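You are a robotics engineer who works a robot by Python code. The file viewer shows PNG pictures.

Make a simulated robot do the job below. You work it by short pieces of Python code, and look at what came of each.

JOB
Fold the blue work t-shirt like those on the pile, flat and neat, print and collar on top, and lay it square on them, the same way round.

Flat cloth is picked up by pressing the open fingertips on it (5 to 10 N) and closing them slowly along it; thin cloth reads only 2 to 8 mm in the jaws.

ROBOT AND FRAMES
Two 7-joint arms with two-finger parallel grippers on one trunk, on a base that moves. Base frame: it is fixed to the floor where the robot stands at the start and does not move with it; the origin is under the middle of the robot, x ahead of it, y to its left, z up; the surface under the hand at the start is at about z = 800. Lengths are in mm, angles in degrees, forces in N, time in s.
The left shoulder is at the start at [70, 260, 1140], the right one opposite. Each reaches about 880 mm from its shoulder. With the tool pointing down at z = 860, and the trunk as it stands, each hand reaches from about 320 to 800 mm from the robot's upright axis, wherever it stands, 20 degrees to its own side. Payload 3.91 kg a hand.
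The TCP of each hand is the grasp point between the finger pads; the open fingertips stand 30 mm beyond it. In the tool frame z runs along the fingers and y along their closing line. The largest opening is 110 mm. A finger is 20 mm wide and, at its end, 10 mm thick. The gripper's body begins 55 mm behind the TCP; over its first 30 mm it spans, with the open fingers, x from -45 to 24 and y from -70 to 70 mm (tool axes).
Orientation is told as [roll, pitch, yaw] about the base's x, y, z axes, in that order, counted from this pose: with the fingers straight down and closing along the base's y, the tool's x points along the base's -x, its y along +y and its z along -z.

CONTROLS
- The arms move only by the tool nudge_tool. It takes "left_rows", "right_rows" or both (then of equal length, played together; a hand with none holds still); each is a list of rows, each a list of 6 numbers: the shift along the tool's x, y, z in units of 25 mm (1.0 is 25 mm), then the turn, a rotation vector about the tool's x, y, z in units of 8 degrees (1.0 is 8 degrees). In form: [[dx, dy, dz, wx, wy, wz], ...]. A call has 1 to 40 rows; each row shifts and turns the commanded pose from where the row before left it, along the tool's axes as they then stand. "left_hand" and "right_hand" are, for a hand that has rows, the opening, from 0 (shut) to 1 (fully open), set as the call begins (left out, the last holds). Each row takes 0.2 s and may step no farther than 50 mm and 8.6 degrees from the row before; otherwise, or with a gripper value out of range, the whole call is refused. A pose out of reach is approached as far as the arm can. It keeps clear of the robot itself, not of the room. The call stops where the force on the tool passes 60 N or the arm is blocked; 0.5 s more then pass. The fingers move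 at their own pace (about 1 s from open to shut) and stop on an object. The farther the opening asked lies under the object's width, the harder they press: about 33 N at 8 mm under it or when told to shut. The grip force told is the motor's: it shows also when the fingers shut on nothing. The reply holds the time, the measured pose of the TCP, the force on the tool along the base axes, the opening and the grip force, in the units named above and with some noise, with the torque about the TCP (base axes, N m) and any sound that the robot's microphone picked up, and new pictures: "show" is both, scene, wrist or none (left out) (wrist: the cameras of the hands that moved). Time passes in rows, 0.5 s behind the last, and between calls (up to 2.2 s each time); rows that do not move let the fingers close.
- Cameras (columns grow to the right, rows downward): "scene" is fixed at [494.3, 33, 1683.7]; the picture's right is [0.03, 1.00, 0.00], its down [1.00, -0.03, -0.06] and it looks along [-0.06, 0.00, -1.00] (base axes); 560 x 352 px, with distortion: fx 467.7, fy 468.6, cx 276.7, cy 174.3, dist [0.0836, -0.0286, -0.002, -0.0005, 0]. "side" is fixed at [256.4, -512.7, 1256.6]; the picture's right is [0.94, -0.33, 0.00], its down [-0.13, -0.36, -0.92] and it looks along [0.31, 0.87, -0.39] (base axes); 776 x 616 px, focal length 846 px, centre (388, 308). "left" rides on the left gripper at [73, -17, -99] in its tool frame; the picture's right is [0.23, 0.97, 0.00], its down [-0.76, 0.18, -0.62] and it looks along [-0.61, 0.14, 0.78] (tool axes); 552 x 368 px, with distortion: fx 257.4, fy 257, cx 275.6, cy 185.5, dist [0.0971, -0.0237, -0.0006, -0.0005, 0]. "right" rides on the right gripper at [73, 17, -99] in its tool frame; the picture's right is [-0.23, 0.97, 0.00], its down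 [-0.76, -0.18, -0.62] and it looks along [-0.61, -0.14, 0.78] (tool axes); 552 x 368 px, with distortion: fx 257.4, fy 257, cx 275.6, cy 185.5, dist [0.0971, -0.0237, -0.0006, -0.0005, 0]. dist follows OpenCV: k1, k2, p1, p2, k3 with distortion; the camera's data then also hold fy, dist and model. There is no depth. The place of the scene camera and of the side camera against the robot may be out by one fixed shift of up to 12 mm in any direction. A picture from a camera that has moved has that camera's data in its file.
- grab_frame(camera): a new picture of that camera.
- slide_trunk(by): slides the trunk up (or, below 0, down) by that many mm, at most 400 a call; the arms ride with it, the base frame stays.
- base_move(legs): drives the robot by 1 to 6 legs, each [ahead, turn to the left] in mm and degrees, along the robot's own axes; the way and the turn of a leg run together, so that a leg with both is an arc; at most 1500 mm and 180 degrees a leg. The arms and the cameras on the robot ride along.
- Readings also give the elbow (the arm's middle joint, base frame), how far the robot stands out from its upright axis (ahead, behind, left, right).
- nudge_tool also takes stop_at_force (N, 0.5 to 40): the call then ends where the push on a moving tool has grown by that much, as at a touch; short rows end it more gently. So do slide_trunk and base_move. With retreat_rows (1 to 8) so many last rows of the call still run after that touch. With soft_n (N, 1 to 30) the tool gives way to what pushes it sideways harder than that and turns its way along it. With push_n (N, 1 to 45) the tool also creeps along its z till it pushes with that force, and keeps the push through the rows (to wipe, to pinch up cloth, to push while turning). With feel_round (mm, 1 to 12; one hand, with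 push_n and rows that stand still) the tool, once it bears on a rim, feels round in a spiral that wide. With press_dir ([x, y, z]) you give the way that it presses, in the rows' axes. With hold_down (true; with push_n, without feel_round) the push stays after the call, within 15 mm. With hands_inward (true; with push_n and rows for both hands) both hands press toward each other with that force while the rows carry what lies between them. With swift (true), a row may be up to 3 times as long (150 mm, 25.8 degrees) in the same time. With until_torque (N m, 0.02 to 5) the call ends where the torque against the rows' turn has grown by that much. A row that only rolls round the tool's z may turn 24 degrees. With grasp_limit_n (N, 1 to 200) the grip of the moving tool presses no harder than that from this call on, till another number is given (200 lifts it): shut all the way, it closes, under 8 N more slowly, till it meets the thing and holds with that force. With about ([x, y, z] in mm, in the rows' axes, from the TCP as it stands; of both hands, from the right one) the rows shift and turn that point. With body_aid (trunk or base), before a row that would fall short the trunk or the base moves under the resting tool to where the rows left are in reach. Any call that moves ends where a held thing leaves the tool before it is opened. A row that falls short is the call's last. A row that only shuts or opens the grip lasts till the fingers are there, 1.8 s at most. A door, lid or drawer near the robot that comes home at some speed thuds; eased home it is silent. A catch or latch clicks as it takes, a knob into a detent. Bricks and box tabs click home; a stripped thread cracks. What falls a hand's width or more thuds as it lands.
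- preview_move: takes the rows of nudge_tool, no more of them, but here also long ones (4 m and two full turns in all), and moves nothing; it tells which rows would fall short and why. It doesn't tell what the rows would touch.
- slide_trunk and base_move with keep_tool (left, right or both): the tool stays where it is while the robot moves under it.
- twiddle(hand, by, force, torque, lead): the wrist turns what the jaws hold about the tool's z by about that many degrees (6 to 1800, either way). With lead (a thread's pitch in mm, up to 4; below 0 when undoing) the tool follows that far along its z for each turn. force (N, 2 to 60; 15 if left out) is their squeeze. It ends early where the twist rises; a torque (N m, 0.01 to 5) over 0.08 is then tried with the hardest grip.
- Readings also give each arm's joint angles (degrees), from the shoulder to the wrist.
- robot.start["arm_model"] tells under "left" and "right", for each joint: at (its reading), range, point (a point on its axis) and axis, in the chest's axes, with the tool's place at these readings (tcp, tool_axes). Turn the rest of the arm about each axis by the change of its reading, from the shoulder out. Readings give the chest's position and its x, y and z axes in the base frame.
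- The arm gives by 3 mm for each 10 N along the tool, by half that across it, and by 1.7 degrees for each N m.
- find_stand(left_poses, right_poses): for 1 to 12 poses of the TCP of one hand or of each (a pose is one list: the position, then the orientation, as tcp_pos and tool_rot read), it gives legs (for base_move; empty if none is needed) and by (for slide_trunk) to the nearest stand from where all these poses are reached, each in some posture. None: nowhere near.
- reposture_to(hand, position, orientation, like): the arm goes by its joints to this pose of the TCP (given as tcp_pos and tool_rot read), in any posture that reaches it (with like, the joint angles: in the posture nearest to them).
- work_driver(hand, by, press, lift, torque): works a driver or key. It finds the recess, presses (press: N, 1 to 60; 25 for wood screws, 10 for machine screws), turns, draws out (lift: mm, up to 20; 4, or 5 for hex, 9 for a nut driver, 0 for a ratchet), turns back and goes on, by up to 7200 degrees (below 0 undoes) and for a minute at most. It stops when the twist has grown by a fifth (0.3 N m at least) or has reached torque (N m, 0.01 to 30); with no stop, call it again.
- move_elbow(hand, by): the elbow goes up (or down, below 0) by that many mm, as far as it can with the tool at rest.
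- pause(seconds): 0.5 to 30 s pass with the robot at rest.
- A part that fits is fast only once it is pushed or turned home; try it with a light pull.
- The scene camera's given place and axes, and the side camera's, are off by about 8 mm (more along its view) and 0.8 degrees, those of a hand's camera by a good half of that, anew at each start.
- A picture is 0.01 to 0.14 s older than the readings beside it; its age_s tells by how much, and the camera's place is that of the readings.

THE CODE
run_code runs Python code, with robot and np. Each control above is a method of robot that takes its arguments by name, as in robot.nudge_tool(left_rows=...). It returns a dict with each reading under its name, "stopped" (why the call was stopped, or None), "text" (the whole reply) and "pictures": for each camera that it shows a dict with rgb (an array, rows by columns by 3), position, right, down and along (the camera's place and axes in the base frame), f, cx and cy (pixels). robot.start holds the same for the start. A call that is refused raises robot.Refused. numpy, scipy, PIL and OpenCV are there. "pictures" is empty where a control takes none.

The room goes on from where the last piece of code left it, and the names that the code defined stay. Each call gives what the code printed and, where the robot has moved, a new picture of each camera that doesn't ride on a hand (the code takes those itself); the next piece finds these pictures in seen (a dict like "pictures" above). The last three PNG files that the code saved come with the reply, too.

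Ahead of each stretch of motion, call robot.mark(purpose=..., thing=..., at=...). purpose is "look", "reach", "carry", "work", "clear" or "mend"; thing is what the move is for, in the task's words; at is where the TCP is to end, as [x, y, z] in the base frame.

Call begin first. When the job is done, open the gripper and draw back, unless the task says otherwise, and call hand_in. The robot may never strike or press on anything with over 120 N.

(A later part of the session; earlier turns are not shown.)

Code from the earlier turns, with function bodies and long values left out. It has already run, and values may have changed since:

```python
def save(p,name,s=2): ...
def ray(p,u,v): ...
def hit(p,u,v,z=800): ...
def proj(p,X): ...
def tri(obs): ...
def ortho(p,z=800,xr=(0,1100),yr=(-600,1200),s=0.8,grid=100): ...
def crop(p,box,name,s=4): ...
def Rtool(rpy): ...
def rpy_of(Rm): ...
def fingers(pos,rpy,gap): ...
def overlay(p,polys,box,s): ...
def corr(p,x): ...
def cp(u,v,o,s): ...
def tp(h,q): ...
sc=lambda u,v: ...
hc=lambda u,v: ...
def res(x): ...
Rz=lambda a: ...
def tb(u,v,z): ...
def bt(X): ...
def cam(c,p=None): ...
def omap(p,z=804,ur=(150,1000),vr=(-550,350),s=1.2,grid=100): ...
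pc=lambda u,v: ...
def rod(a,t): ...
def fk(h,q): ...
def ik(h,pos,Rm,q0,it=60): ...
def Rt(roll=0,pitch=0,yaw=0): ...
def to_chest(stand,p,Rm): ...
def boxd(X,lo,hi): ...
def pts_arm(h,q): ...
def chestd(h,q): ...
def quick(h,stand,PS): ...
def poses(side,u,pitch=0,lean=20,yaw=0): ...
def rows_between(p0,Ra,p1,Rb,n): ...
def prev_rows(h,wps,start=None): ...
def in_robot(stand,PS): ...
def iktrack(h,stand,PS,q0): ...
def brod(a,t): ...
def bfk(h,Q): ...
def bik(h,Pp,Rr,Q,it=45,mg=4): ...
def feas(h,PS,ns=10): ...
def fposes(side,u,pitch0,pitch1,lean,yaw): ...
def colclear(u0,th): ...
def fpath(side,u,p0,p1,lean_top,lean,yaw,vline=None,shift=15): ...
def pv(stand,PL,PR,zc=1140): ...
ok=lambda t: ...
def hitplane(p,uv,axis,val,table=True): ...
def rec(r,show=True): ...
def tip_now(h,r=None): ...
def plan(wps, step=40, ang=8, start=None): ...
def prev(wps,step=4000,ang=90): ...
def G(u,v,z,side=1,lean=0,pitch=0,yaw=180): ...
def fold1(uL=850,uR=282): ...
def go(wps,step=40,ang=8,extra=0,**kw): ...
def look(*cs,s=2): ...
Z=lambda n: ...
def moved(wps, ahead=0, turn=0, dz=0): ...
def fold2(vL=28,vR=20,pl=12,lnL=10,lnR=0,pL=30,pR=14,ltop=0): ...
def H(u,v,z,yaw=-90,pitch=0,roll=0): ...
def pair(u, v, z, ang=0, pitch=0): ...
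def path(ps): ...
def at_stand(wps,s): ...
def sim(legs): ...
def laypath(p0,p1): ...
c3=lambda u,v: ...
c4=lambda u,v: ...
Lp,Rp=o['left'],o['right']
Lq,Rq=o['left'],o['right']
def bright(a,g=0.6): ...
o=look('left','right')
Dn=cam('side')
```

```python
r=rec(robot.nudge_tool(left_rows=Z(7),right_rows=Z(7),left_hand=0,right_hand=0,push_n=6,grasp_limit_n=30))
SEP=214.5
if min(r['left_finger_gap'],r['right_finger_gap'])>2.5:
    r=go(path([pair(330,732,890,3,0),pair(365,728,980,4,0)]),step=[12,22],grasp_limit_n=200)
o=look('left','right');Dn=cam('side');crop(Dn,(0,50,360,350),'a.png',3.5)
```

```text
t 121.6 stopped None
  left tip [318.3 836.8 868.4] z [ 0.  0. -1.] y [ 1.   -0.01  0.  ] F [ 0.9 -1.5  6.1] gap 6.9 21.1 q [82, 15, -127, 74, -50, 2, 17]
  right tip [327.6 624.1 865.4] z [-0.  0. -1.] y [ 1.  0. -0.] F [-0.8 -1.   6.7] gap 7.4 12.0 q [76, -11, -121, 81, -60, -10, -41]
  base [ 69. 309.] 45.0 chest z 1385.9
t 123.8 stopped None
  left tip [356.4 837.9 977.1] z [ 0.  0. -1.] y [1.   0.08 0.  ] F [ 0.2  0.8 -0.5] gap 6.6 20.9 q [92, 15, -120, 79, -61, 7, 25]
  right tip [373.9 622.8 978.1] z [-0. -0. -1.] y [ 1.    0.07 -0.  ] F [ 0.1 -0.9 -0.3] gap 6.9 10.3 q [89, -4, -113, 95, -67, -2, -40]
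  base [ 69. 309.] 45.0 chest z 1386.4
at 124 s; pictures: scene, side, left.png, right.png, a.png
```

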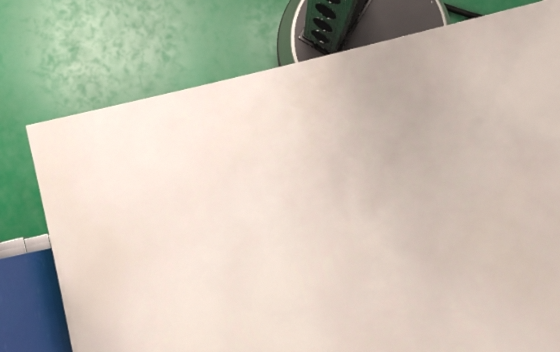

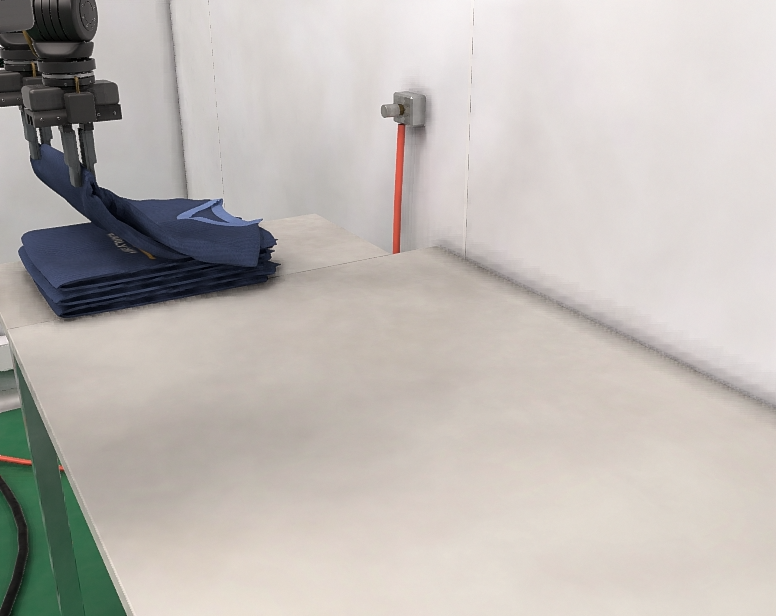

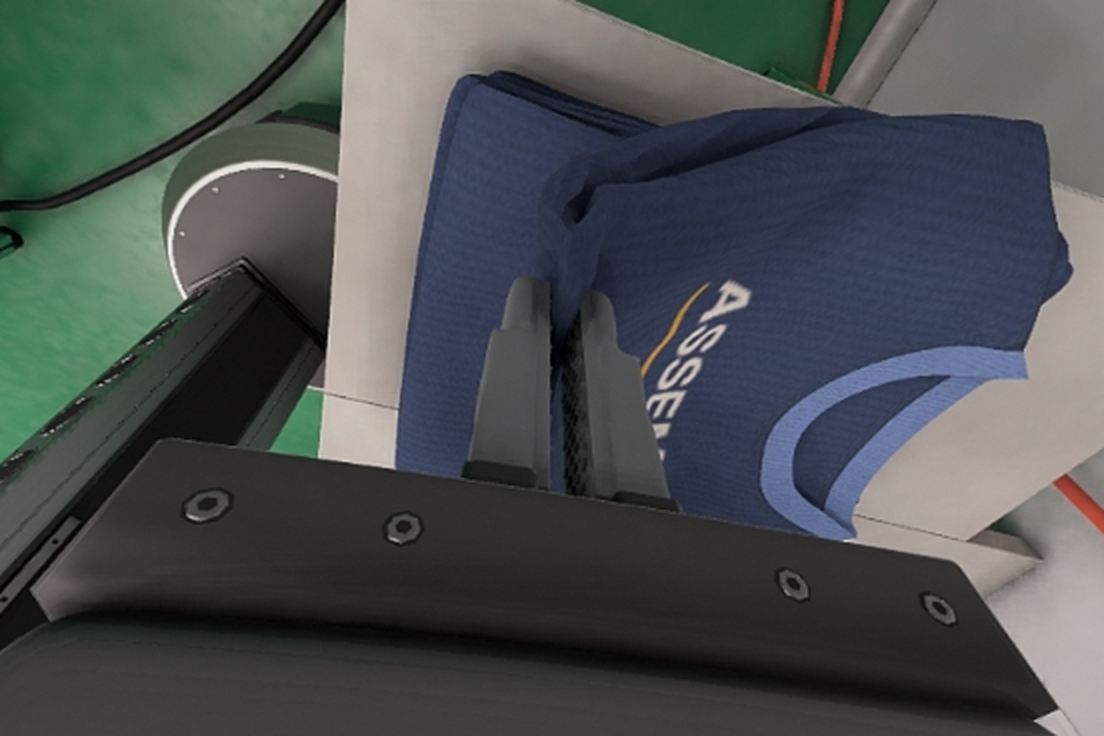

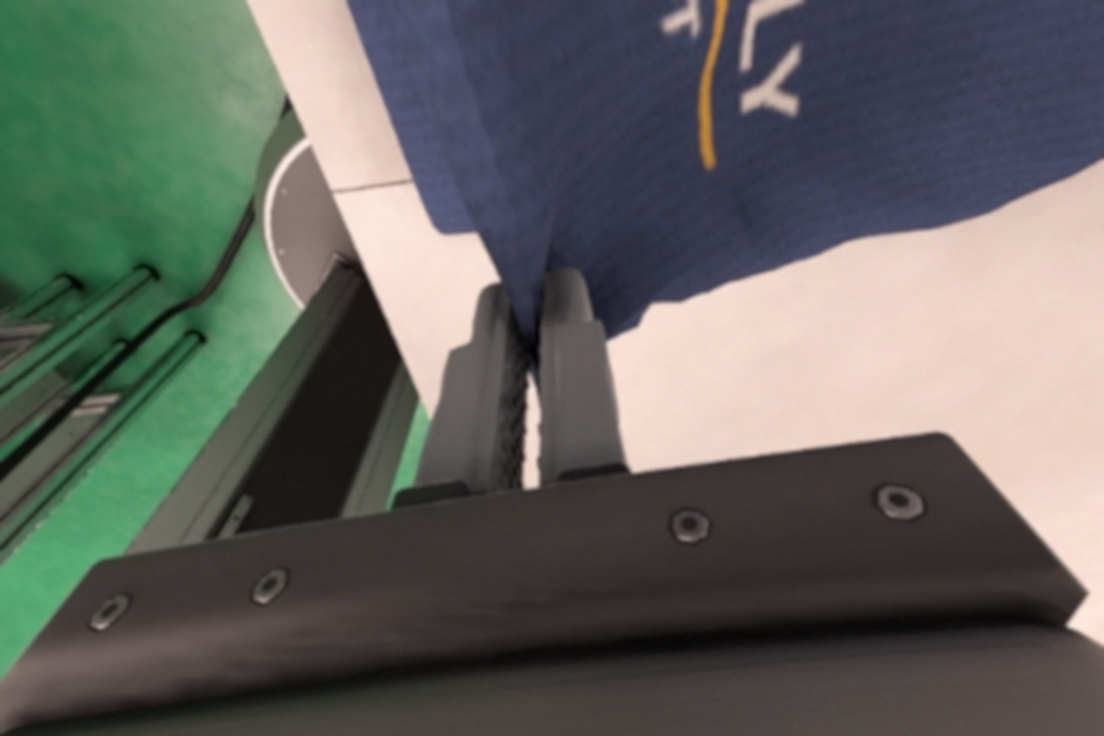

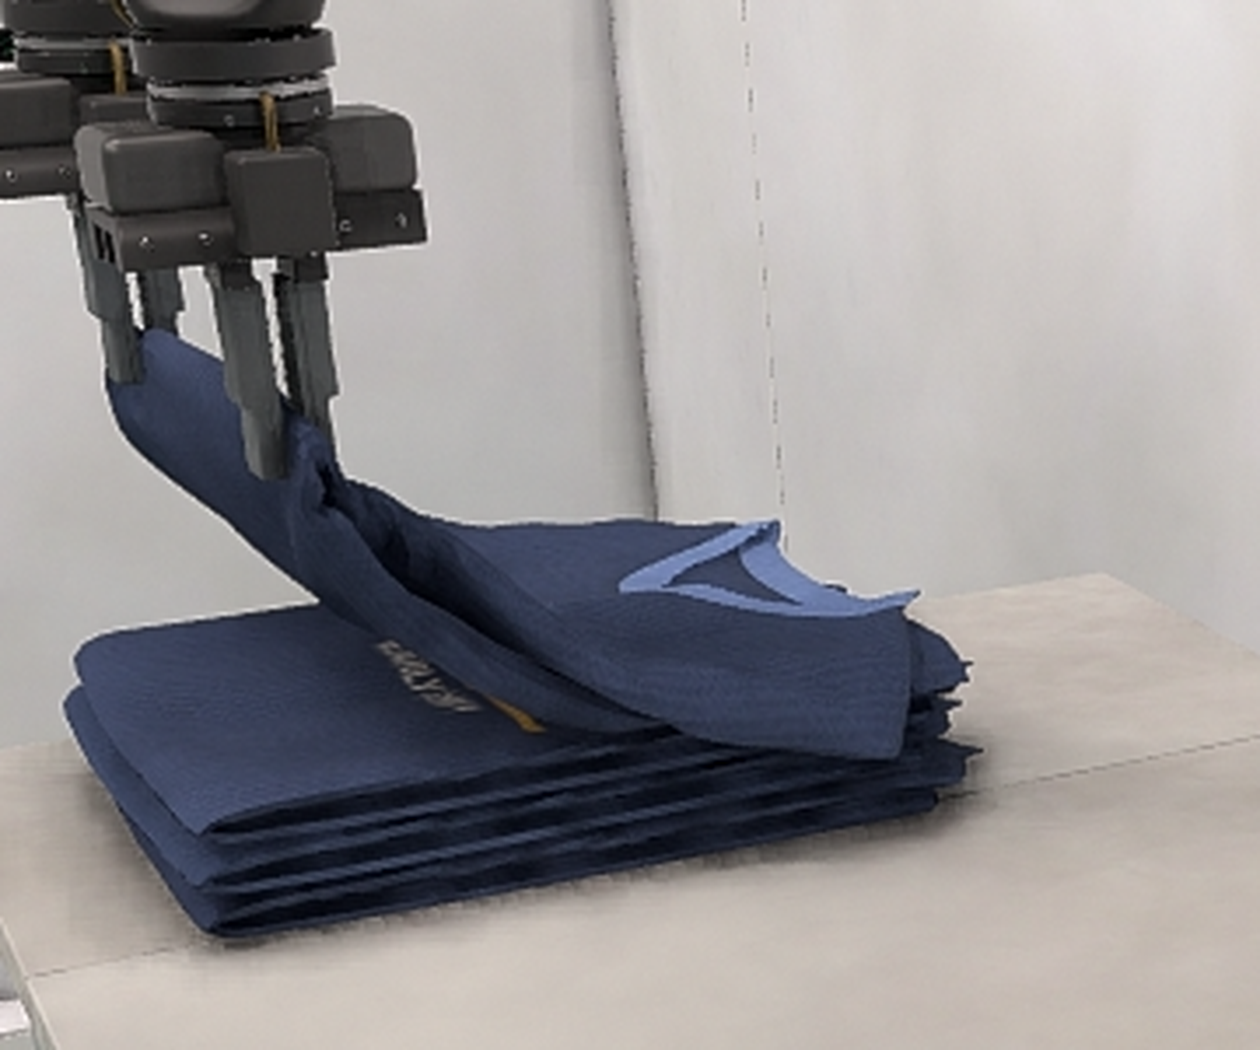

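```python
robot.mark(purpose='mend',thing='blue work t-shirt, back to the table',at=[float(x) for x in tb(345,307,855)])
ps=[pair(410,722,1090,6,0),pair(435,715,1180,12,0),pair(440,705,1215,22,0),pair(440,695,1228,34,0),pair(440,685,1230,45,0)]
r=go(path(ps),step=[25,25,22,22,22],ang=6)
if r and not r['stopped']:
    r=rec(robot.base_move(legs=[[-140,0],[0,-45]]))
    o=look('left','right')
```

```text
t 128.2 stopped None
  left tip [ 364.9  759.  1229.2] z [ 0.  0. -1.] y [0.71 0.7  0.01] F [ 0.1 -0.  -0.9] gap 6.5 20.3 q [122, 12, -114, 96, -70, 29, 82]
  right tip [ 515.2  606.7 1230.7] z [ 0.  0. -1.] y [0.71 0.71 0.  ] F [ 0.1  0.6 -1.5] gap 6.8 10.2 q [124, 11, -117, 97, -66, 30, -95]
  base [ 69. 309.] 45.0 chest z 1386.2
t 131.8 stopped None
  left tip [ 498.7  323.3 1227.8] z [ 0.  0. -1.] y [1. 0. 0.] F [-0.3 -0.3 -1.1] gap 6.4 20.6 q [122, 12, -114, 96, -70, 29, 82]
  right tip [ 497.1  109.9 1231.5] z [ 0. -0. -1.] y [1. 0. 0.] F [-0.1  0.6 -0.6] gap 6.8 10.0 q [124, 11, -117, 98, -66, 30, -95]
  base [-24. 212.] 0.3 chest z 1384.8
at 132 s; pictures: scene, side, left.png, right.png
```

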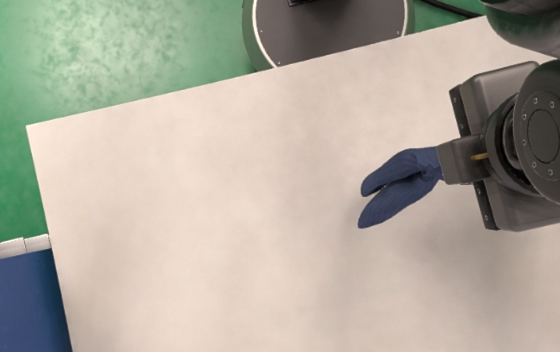

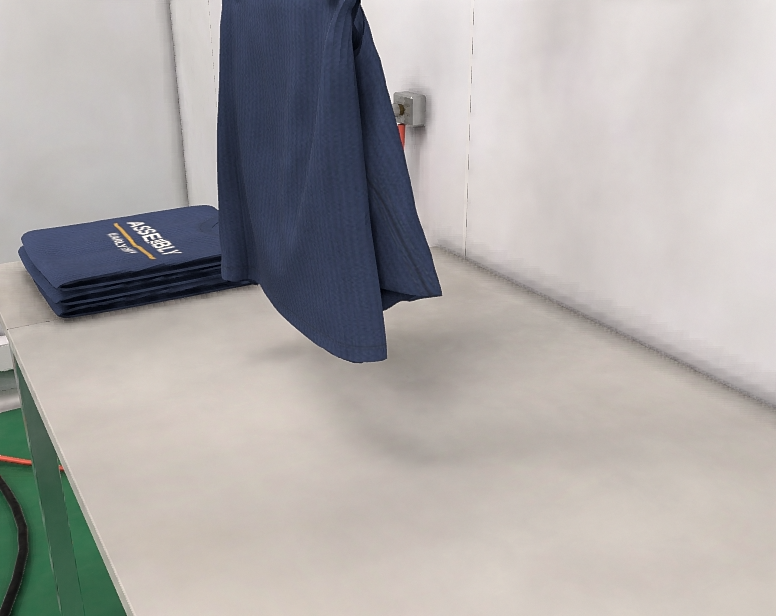

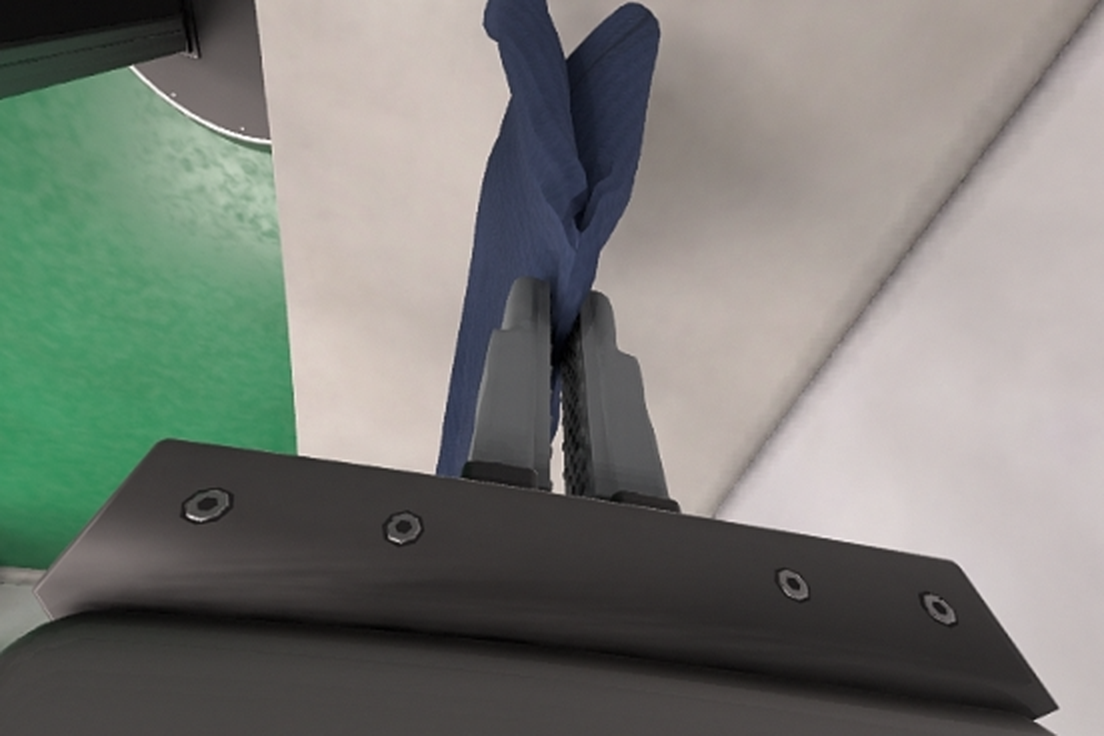

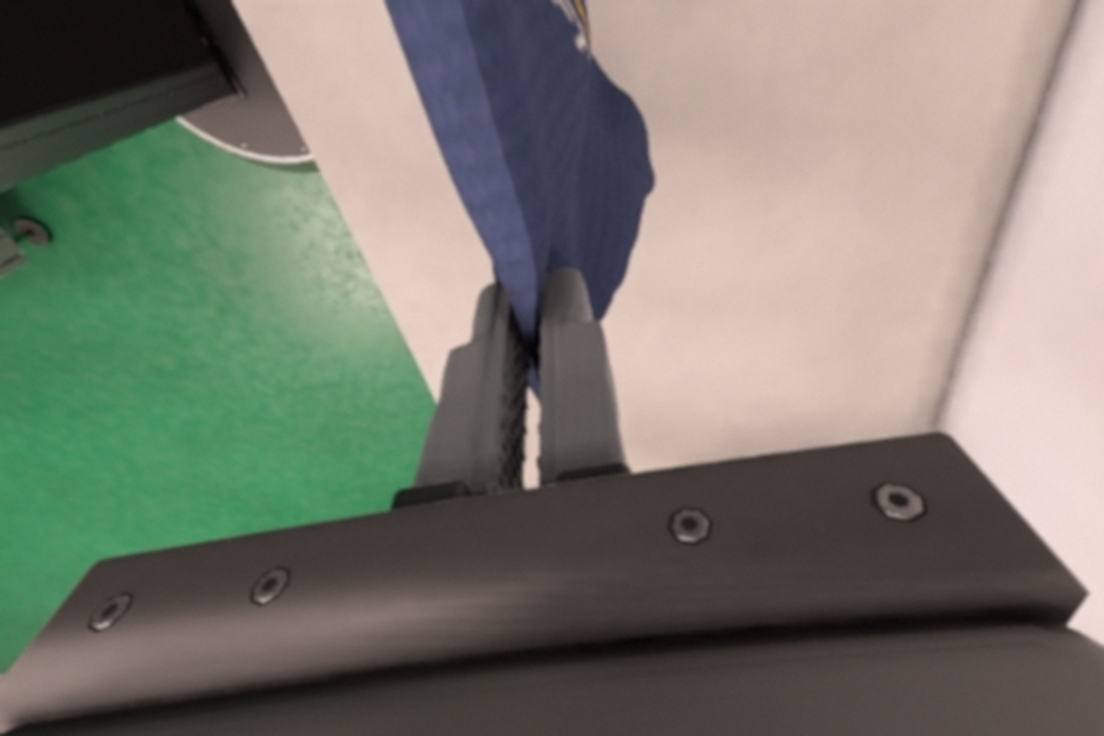

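```python
w=path([pair(590,200,1150,0,15),pair(545,200,1095,0,15),pair(440,200,960,0,12),pair(345,200,838,0,8)])
C2=dict(left=[H(400,330,900),H(610,385,880,180,10),H(610,385,803,180,10)],right=[H(400,70,900),H(610,15,880,180,10),H(610,15,803,180,10)])
print(prev({h:w[h]+C2[h] for h in w},70,15))
r=go(w,step=[25,18,24,24])
o=look('left','right');Dn=cam('side')
```

```text
('every row is in reach', [2, 4, 7, 10, 12, 19, 21])
t 139.8 stopped None
  left tip [345.5 304.9 838.6] z [ 0.14  0.   -0.99] y [0.99 0.   0.14] F [-0.3 -0.5  0. ] gap 6.6 20.1 q [72, 6, -126, 105, -58, -34, 96]
  right tip [344.2  90.  838.2] z [ 0.14 -0.   -0.99] y [0.99 0.   0.14] F [-1.1  0.   0.2] gap 6.8 9.7 q [72, 11, -126, 108, -57, -36, -85]
  base [-24. 212.] 0.4 chest z 1385.0
at 140 s; pictures: scene, side, left.png, right.png
```

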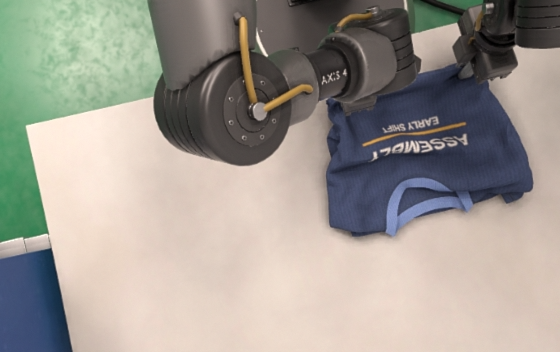

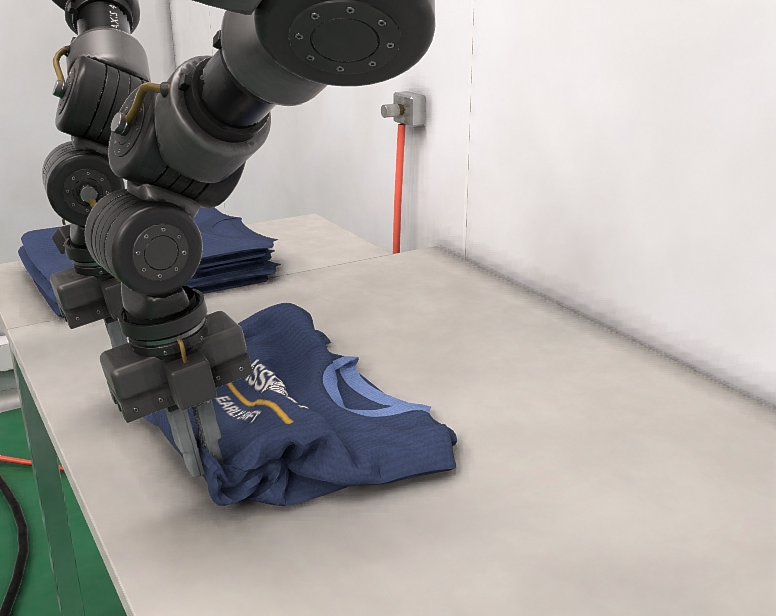

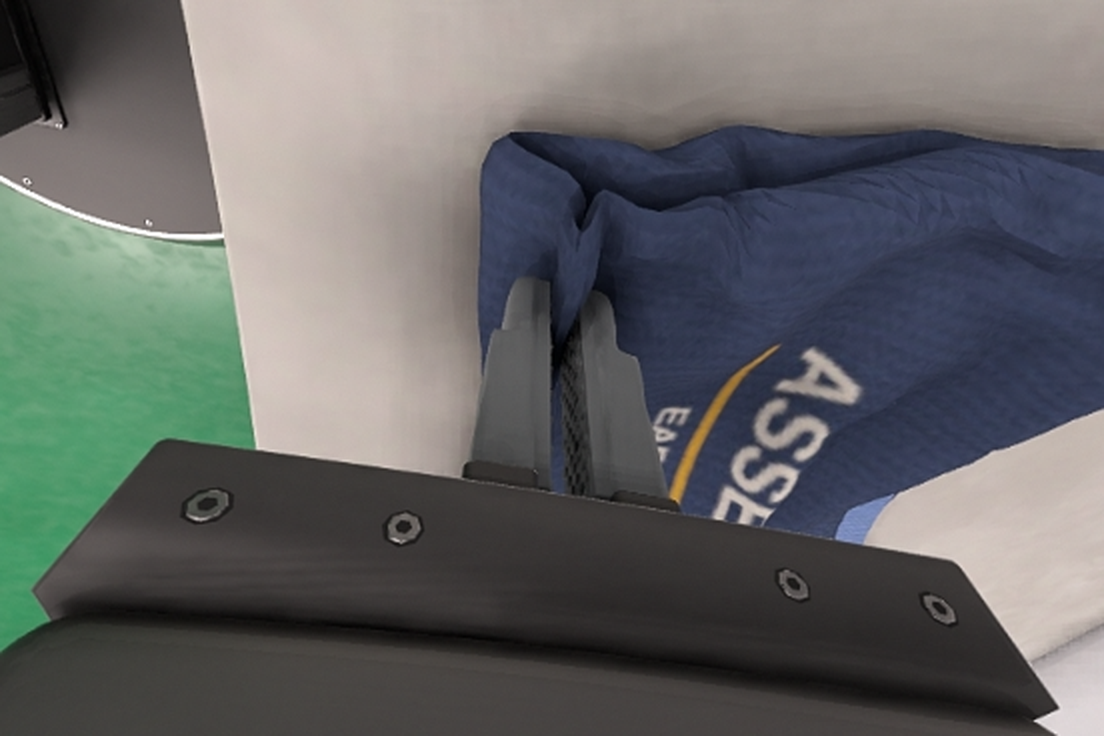

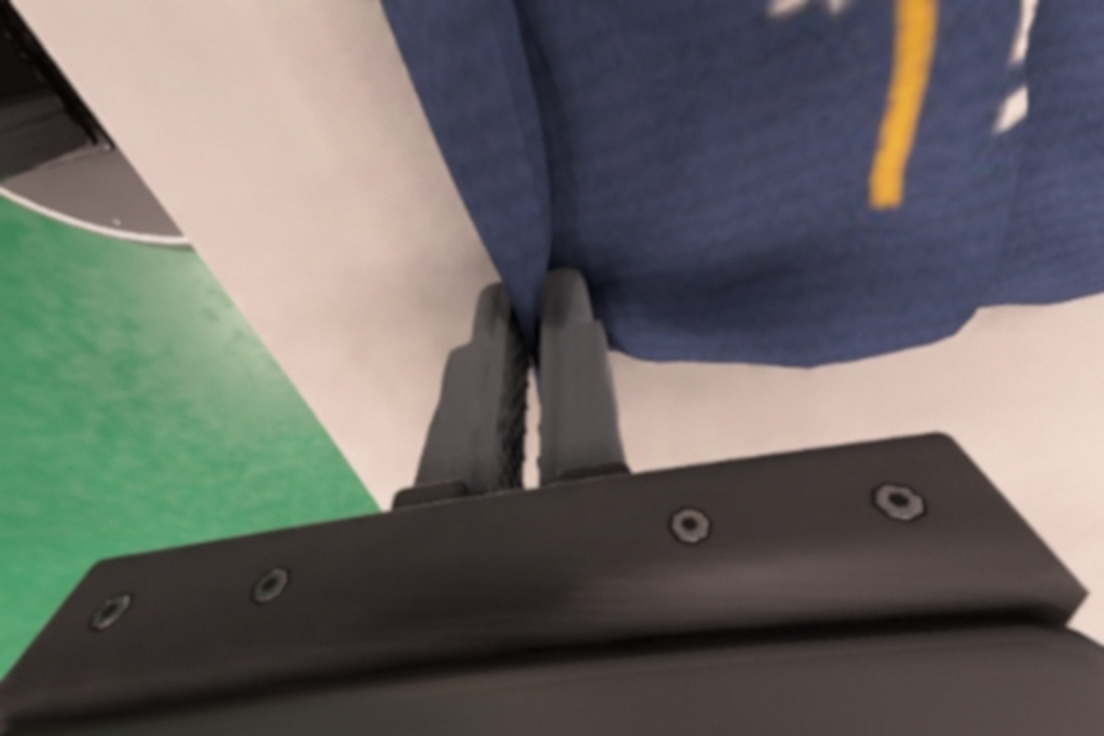

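```python
Sn=cam('scene');save(bright(omap(Sn,810,(300,650),(-30,430),2.6,50),0.7),'a.png',1);crop(bright(Dn['rgb'],0.7),(170,280,480,520),'b.png',4)
```

```text
at 140 s; pictures: a.png, b.png
```

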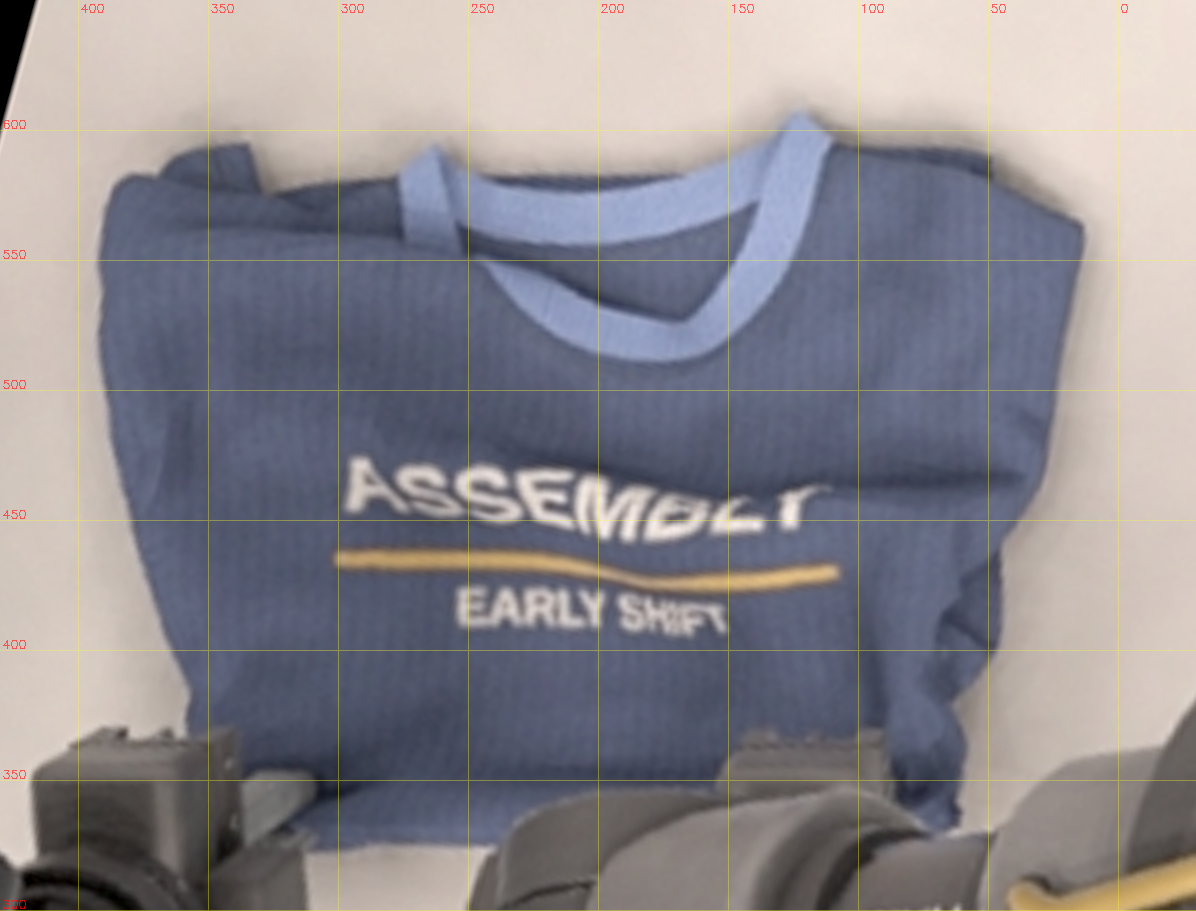

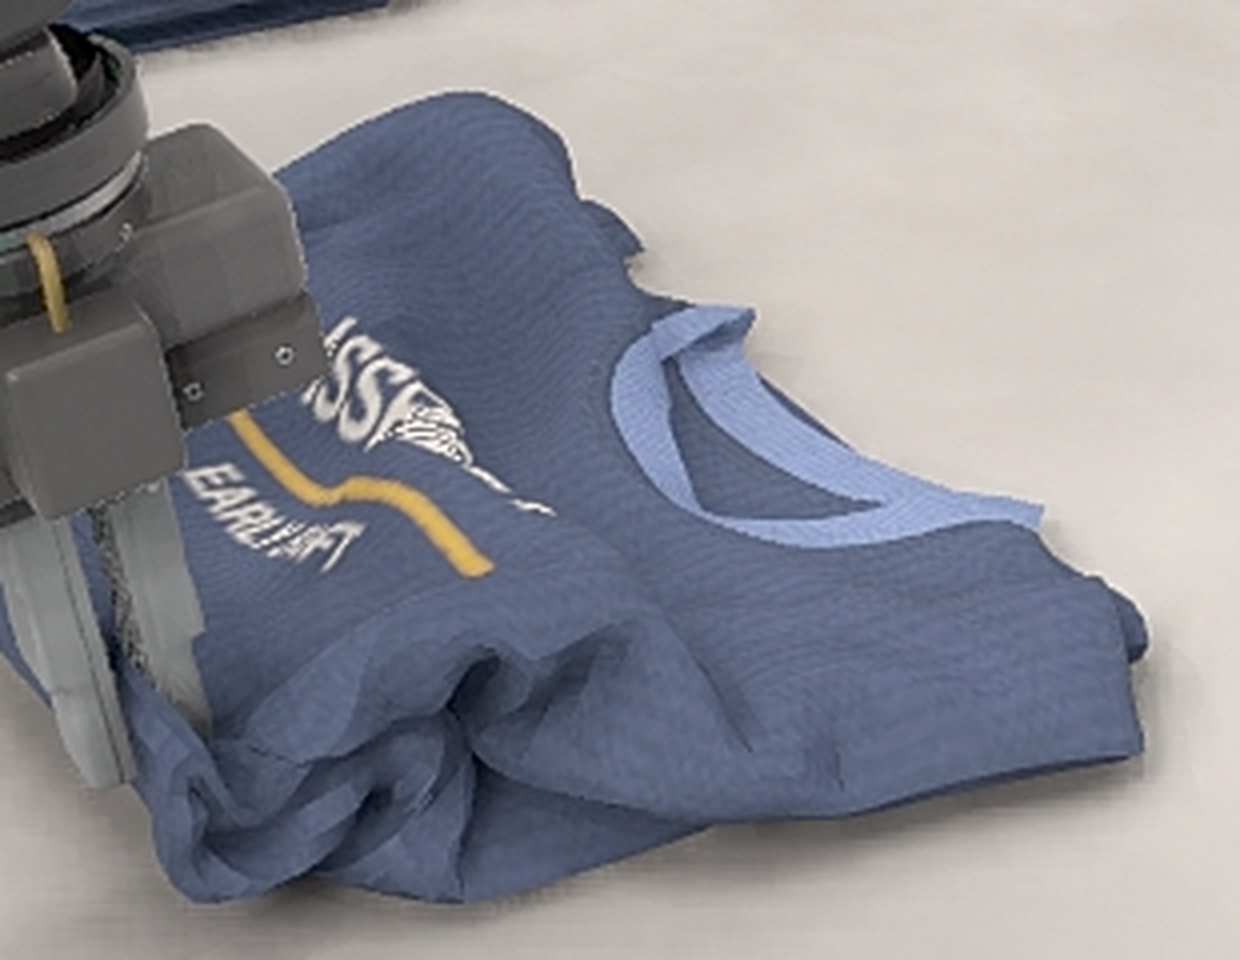

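```python
X,e=tri([(Dn,290,304),(Sn,*proj(Sn,tb(562,386,810)))]);print('left loop',bt(X).round(),e)
X,e=tri([(Dn,*cp(1142,750,(170,280),4)),(Sn,*proj(Sn,tb(563,14,810)))]);print('right corner',bt(X).round(),e)
w=dict(left=[H(343,305,865,-90,6),H(370,320,915,-105,4),H(550,375,905,180,5)],right=[H(342,90,865,-90,6),H(370,75,915,-105,4),H(545,20,905,180,5)])
rows,e=plan(w,[14,28,35])
for k in rows:rows[k]=Z(3)+rows[k]
t=robot.preview_move(**rows)['text'];print(t)
if t.startswith('every'):
    robot.mark(purpose='mend',thing='blue work t-shirt, reach for its shoulder corners',at=[float(x) for x in tb(550,375,935)])
    r=rec(robot.nudge_tool(**rows,left_hand=44/110,right_hand=44/110))
    o=look('left','right')
```

```text
left loop [557. 362. 858.] [array([1. , 0.2]), array([ 0.2, -0.7])]
right corner [563.  14. 810.] [array([-0.6, -0. ]), array([-0.1,  0.3])]
every row is in reach
t 149.1 stopped None
  left tip [549.8 376.  907.4] z [ 0.09  0.   -1.  ] y [ 0. -1.  0.] F [-0.2 -0.7 -0.5] gap 44.6 0.0 q [85, 13, -124, 76, -53, -1, -24]
  right tip [544.6  21.2 904.1] z [ 0.09  0.   -1.  ] y [-0.01 -1.   -0.01] F [-1.1  0.  -0.1] gap 44.0 0.0 q [78, 21, -109, 77, -62, -10, -32]
  base [-24. 212.] 0.4 chest z 1384.8
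at 149 s; pictures: scene, side, left.png, right.png
```

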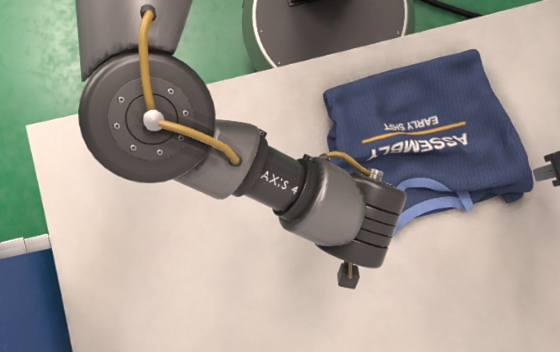

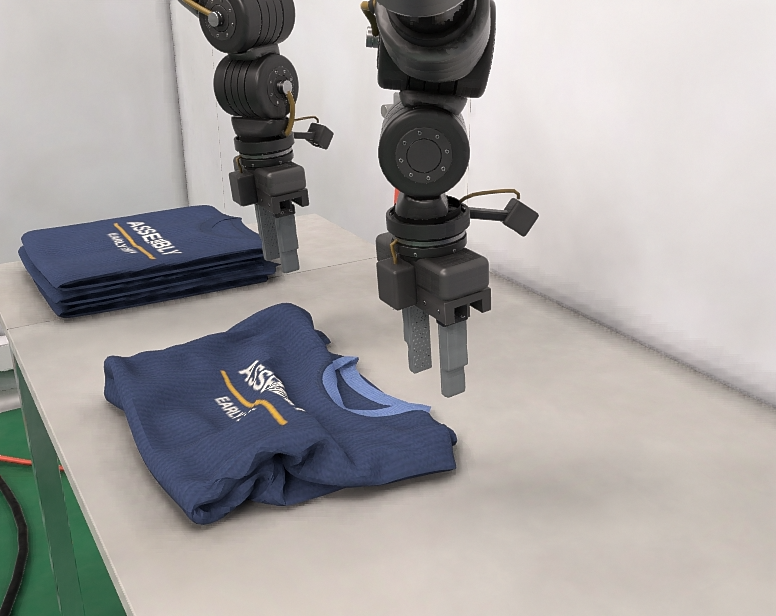

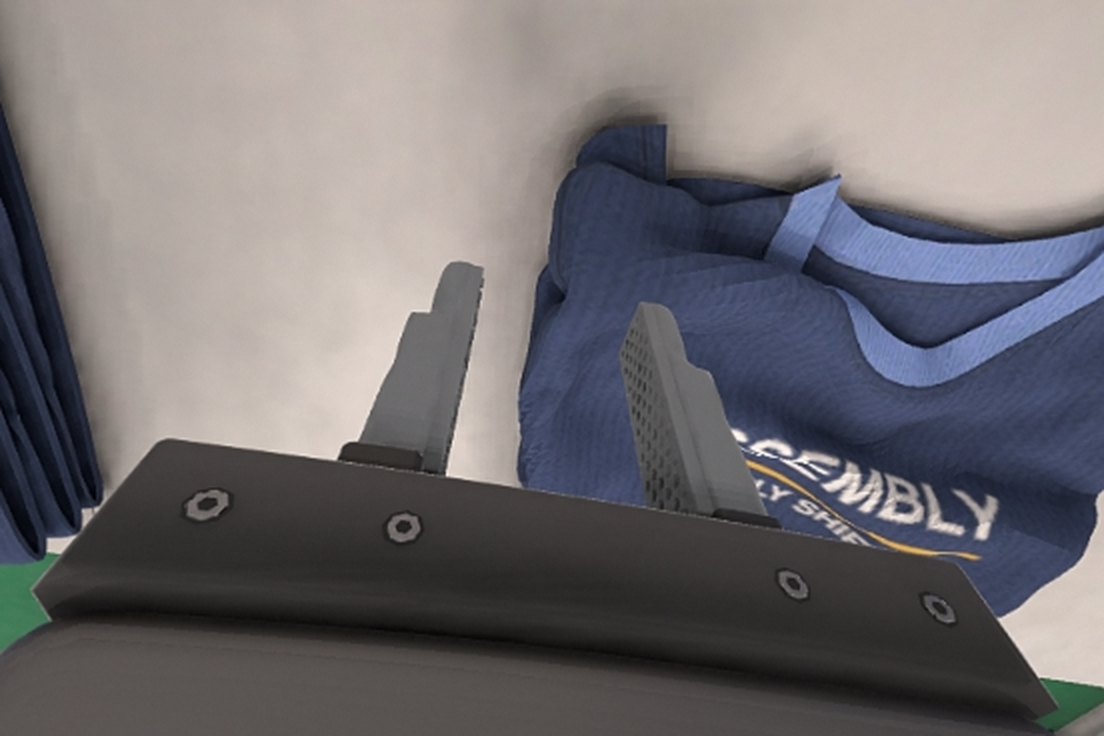

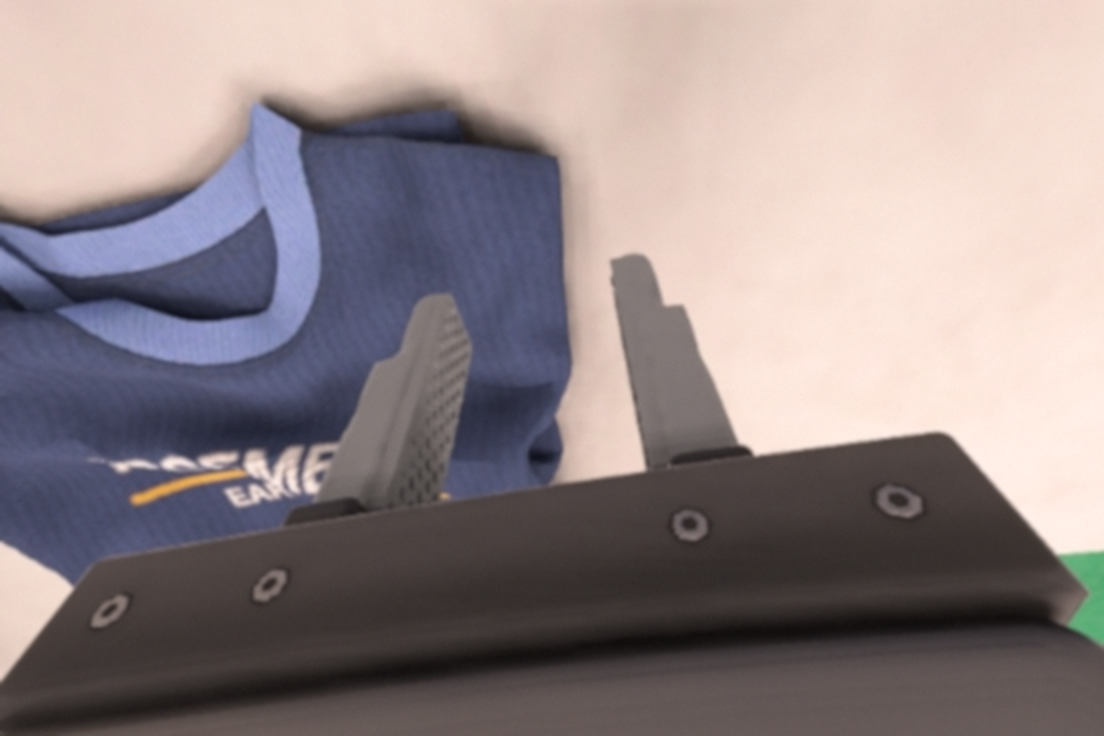

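```python
Lc,Rc=o['left'],o['right'];Sn=cam('scene');Dn=cam('side')
crop(bright(Lc['rgb'],0.6),(240,45,440,200),'a.png',6);crop(bright(Dn['rgb'],0.6),(220,290,380,400),'b.png',7);crop(bright(Sn['rgb'],0.6),(450,120,560,230),'c.png',8)
```

```text
at 149 s; pictures: a.png, b.png, c.png
```

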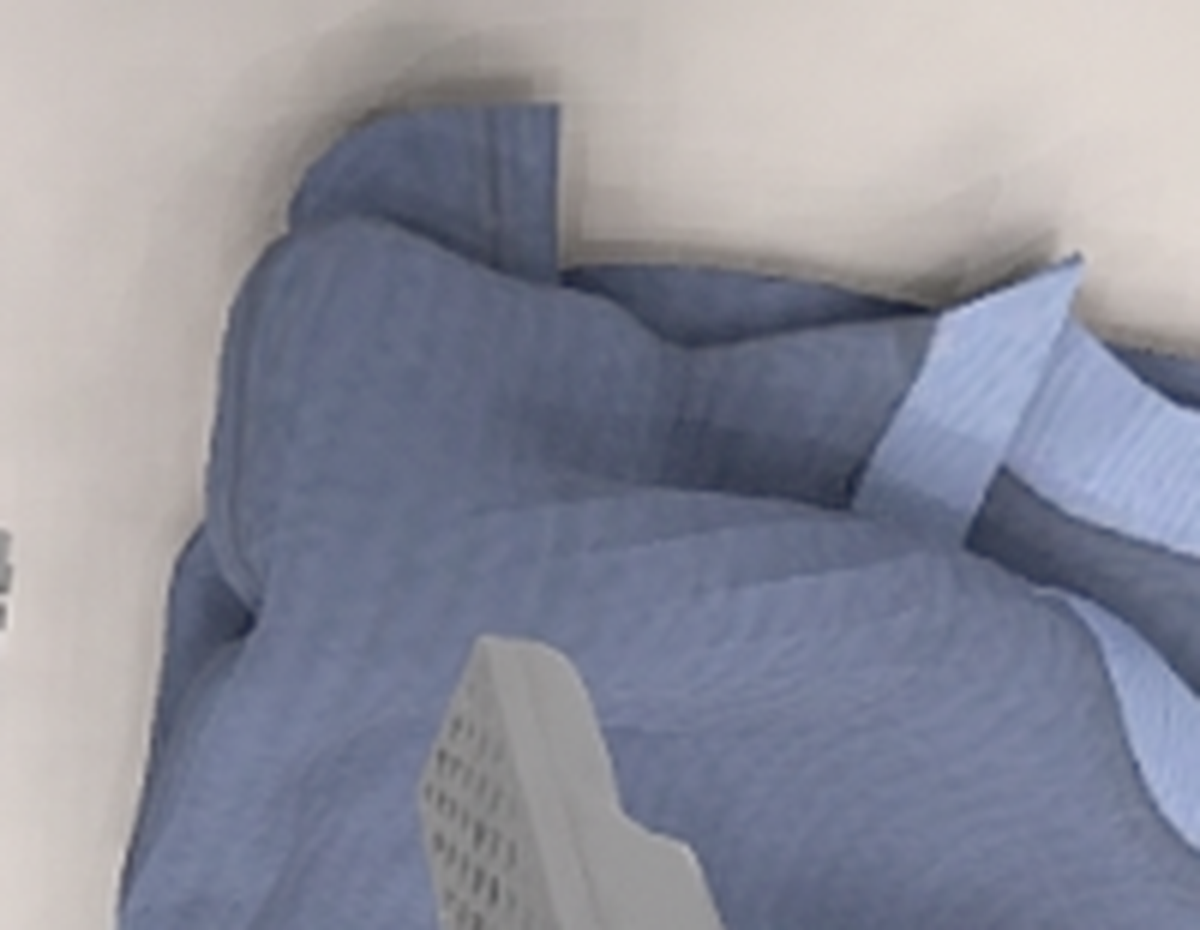

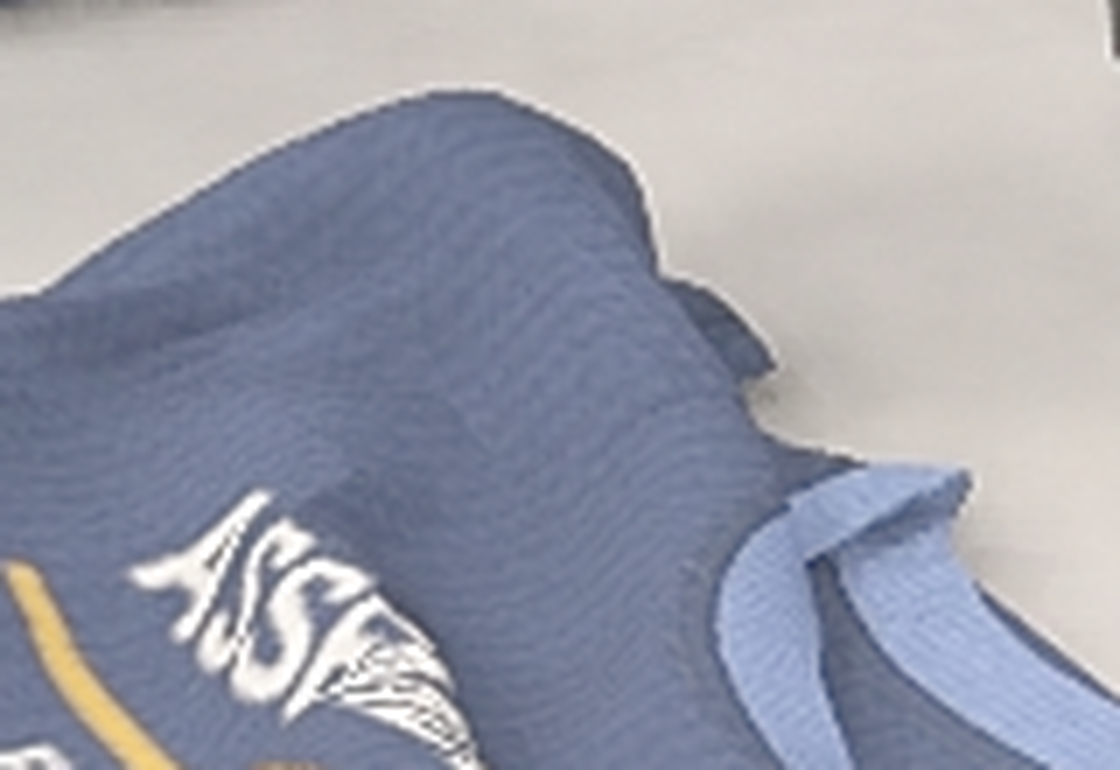

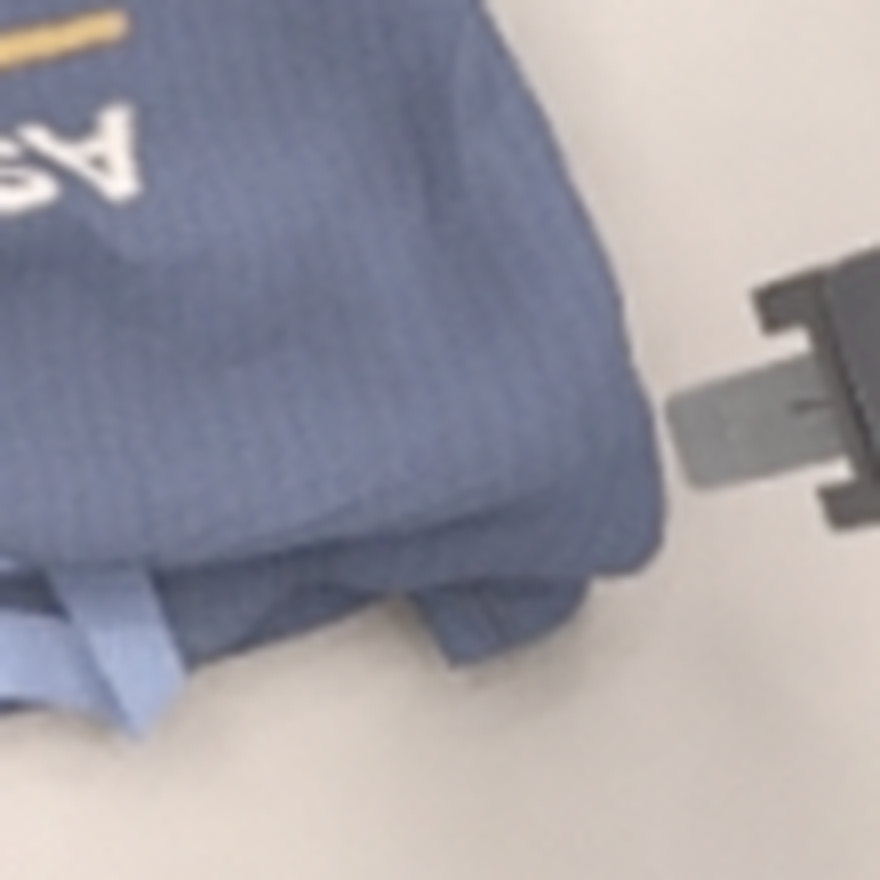

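```python
l6=lambda u,v:cp(u,v,(240,45),6);s8=lambda u,v:cp(u,v,(450,120),8);d7=lambda u,v:cp(u,v,(220,290),7)
for n,ob in{'arch far':[(Lc,*l6(330,222)),(Sn,*s8(635,572)),(Dn,*d7(638,180))],'arch outer':[(Lc,*l6(215,400)),(Sn,*s8(665,480))],'sleeve tip':[(Lc,*l6(558,104)),(Sn,*s8(455,665)),(Dn,*d7(775,370))],'neckL':[(Lc,*l6(1080,257)),(Sn,*s8(140,740)),(Dn,*d7(970,473))],
 'cornerR':[(Rc,*hc(556,156)),(Dn,455,467)]}.items():
    X,e=tri(ob);print(n,bt(X).round(),e)
print([hitplane(Rc,hc(*q),2,808) for q in[(556,156),(563,260),(571,360),(455,112)]])
```

```text
arch far [582. 366. 836.] [array([ 2.2, -2. ]), array([0. , 0.8]), array([-2.7,  0. ])]
arch outer [560. 375. 843.] [array([ 2.1, -2.3]), array([ 0.5, -1.2])]
sleeve tip [596. 337. 806.] [array([ 0.2, -0.2]), array([-0.2,  0.7]), array([-1.2, -0. ])]
neckL [595. 261. 816.] [array([ 1.7, -0.9]), array([0.2, 0.2]), array([-1.2,  0.5])]
cornerR [563.  12. 811.] [array([-0.2,  0.4]), array([0.3, 0.1])]
[array([563.,  12., 808.]), array([518.,  19., 808.]), array([464.,  27., 808.]), array([587.,  47., 808.])]
at 149 s; pictures: none, as the robot has not moved
```

```python
robot.mark(purpose='mend',thing='blue work t-shirt, pinch its shoulder corners',at=[float(x) for x in tb(561,361,854)])
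r=go(dict(left=[H(564,362,868,180,5),H(564,362,824,180,5)],right=[H(545,12,850,180,5),H(545,12,809,180,5)]),step=[28,15])
r=go(dict(right=[H(545,12,804,180,5)]),step=9,extra=3,push_n=7)
o=look('left','right')
```

```text
t 150.5 stopped None
  left tip [565.  362.5 822. ] z [ 0.09  0.   -1.  ] y [-0.01 -1.   -0.  ] F [-0.  -0.7  0.6] gap 44.6 0.1 q [74, 5, -127, 56, -47, 2, -32]
  right tip [544.7  13.2 807.9] z [ 0.08 -0.   -1.  ] y [ 0. -1.  0.] F [0.5 0.1 0.3] gap 44.0 0.0 q [69, 16, -113, 61, -52, -9, -42]
  base [-24. 212.] 0.4 chest z 1384.9
t 151.5 stopped None
  left tip [564.7 362.6 822.1] z [ 0.09 -0.   -1.  ] y [-0.01 -1.    0.  ] F [ 0.2 -0.7 -0.3] gap 44.6 0.1 q [74, 5, -127, 56, -47, 2, -32]
  right tip [545.2  12.5 805.1] z [ 0.09  0.   -1.  ] y [-0.   -1.   -0.01] F [-2.  -0.3  7.8] gap 44.0 0.0 q [68, 16, -113, 61, -51, -9, -42]
  base [-24. 212.] 0.4 chest z 1384.9
at 152 s; pictures: scene, side, left.png, right.png
```

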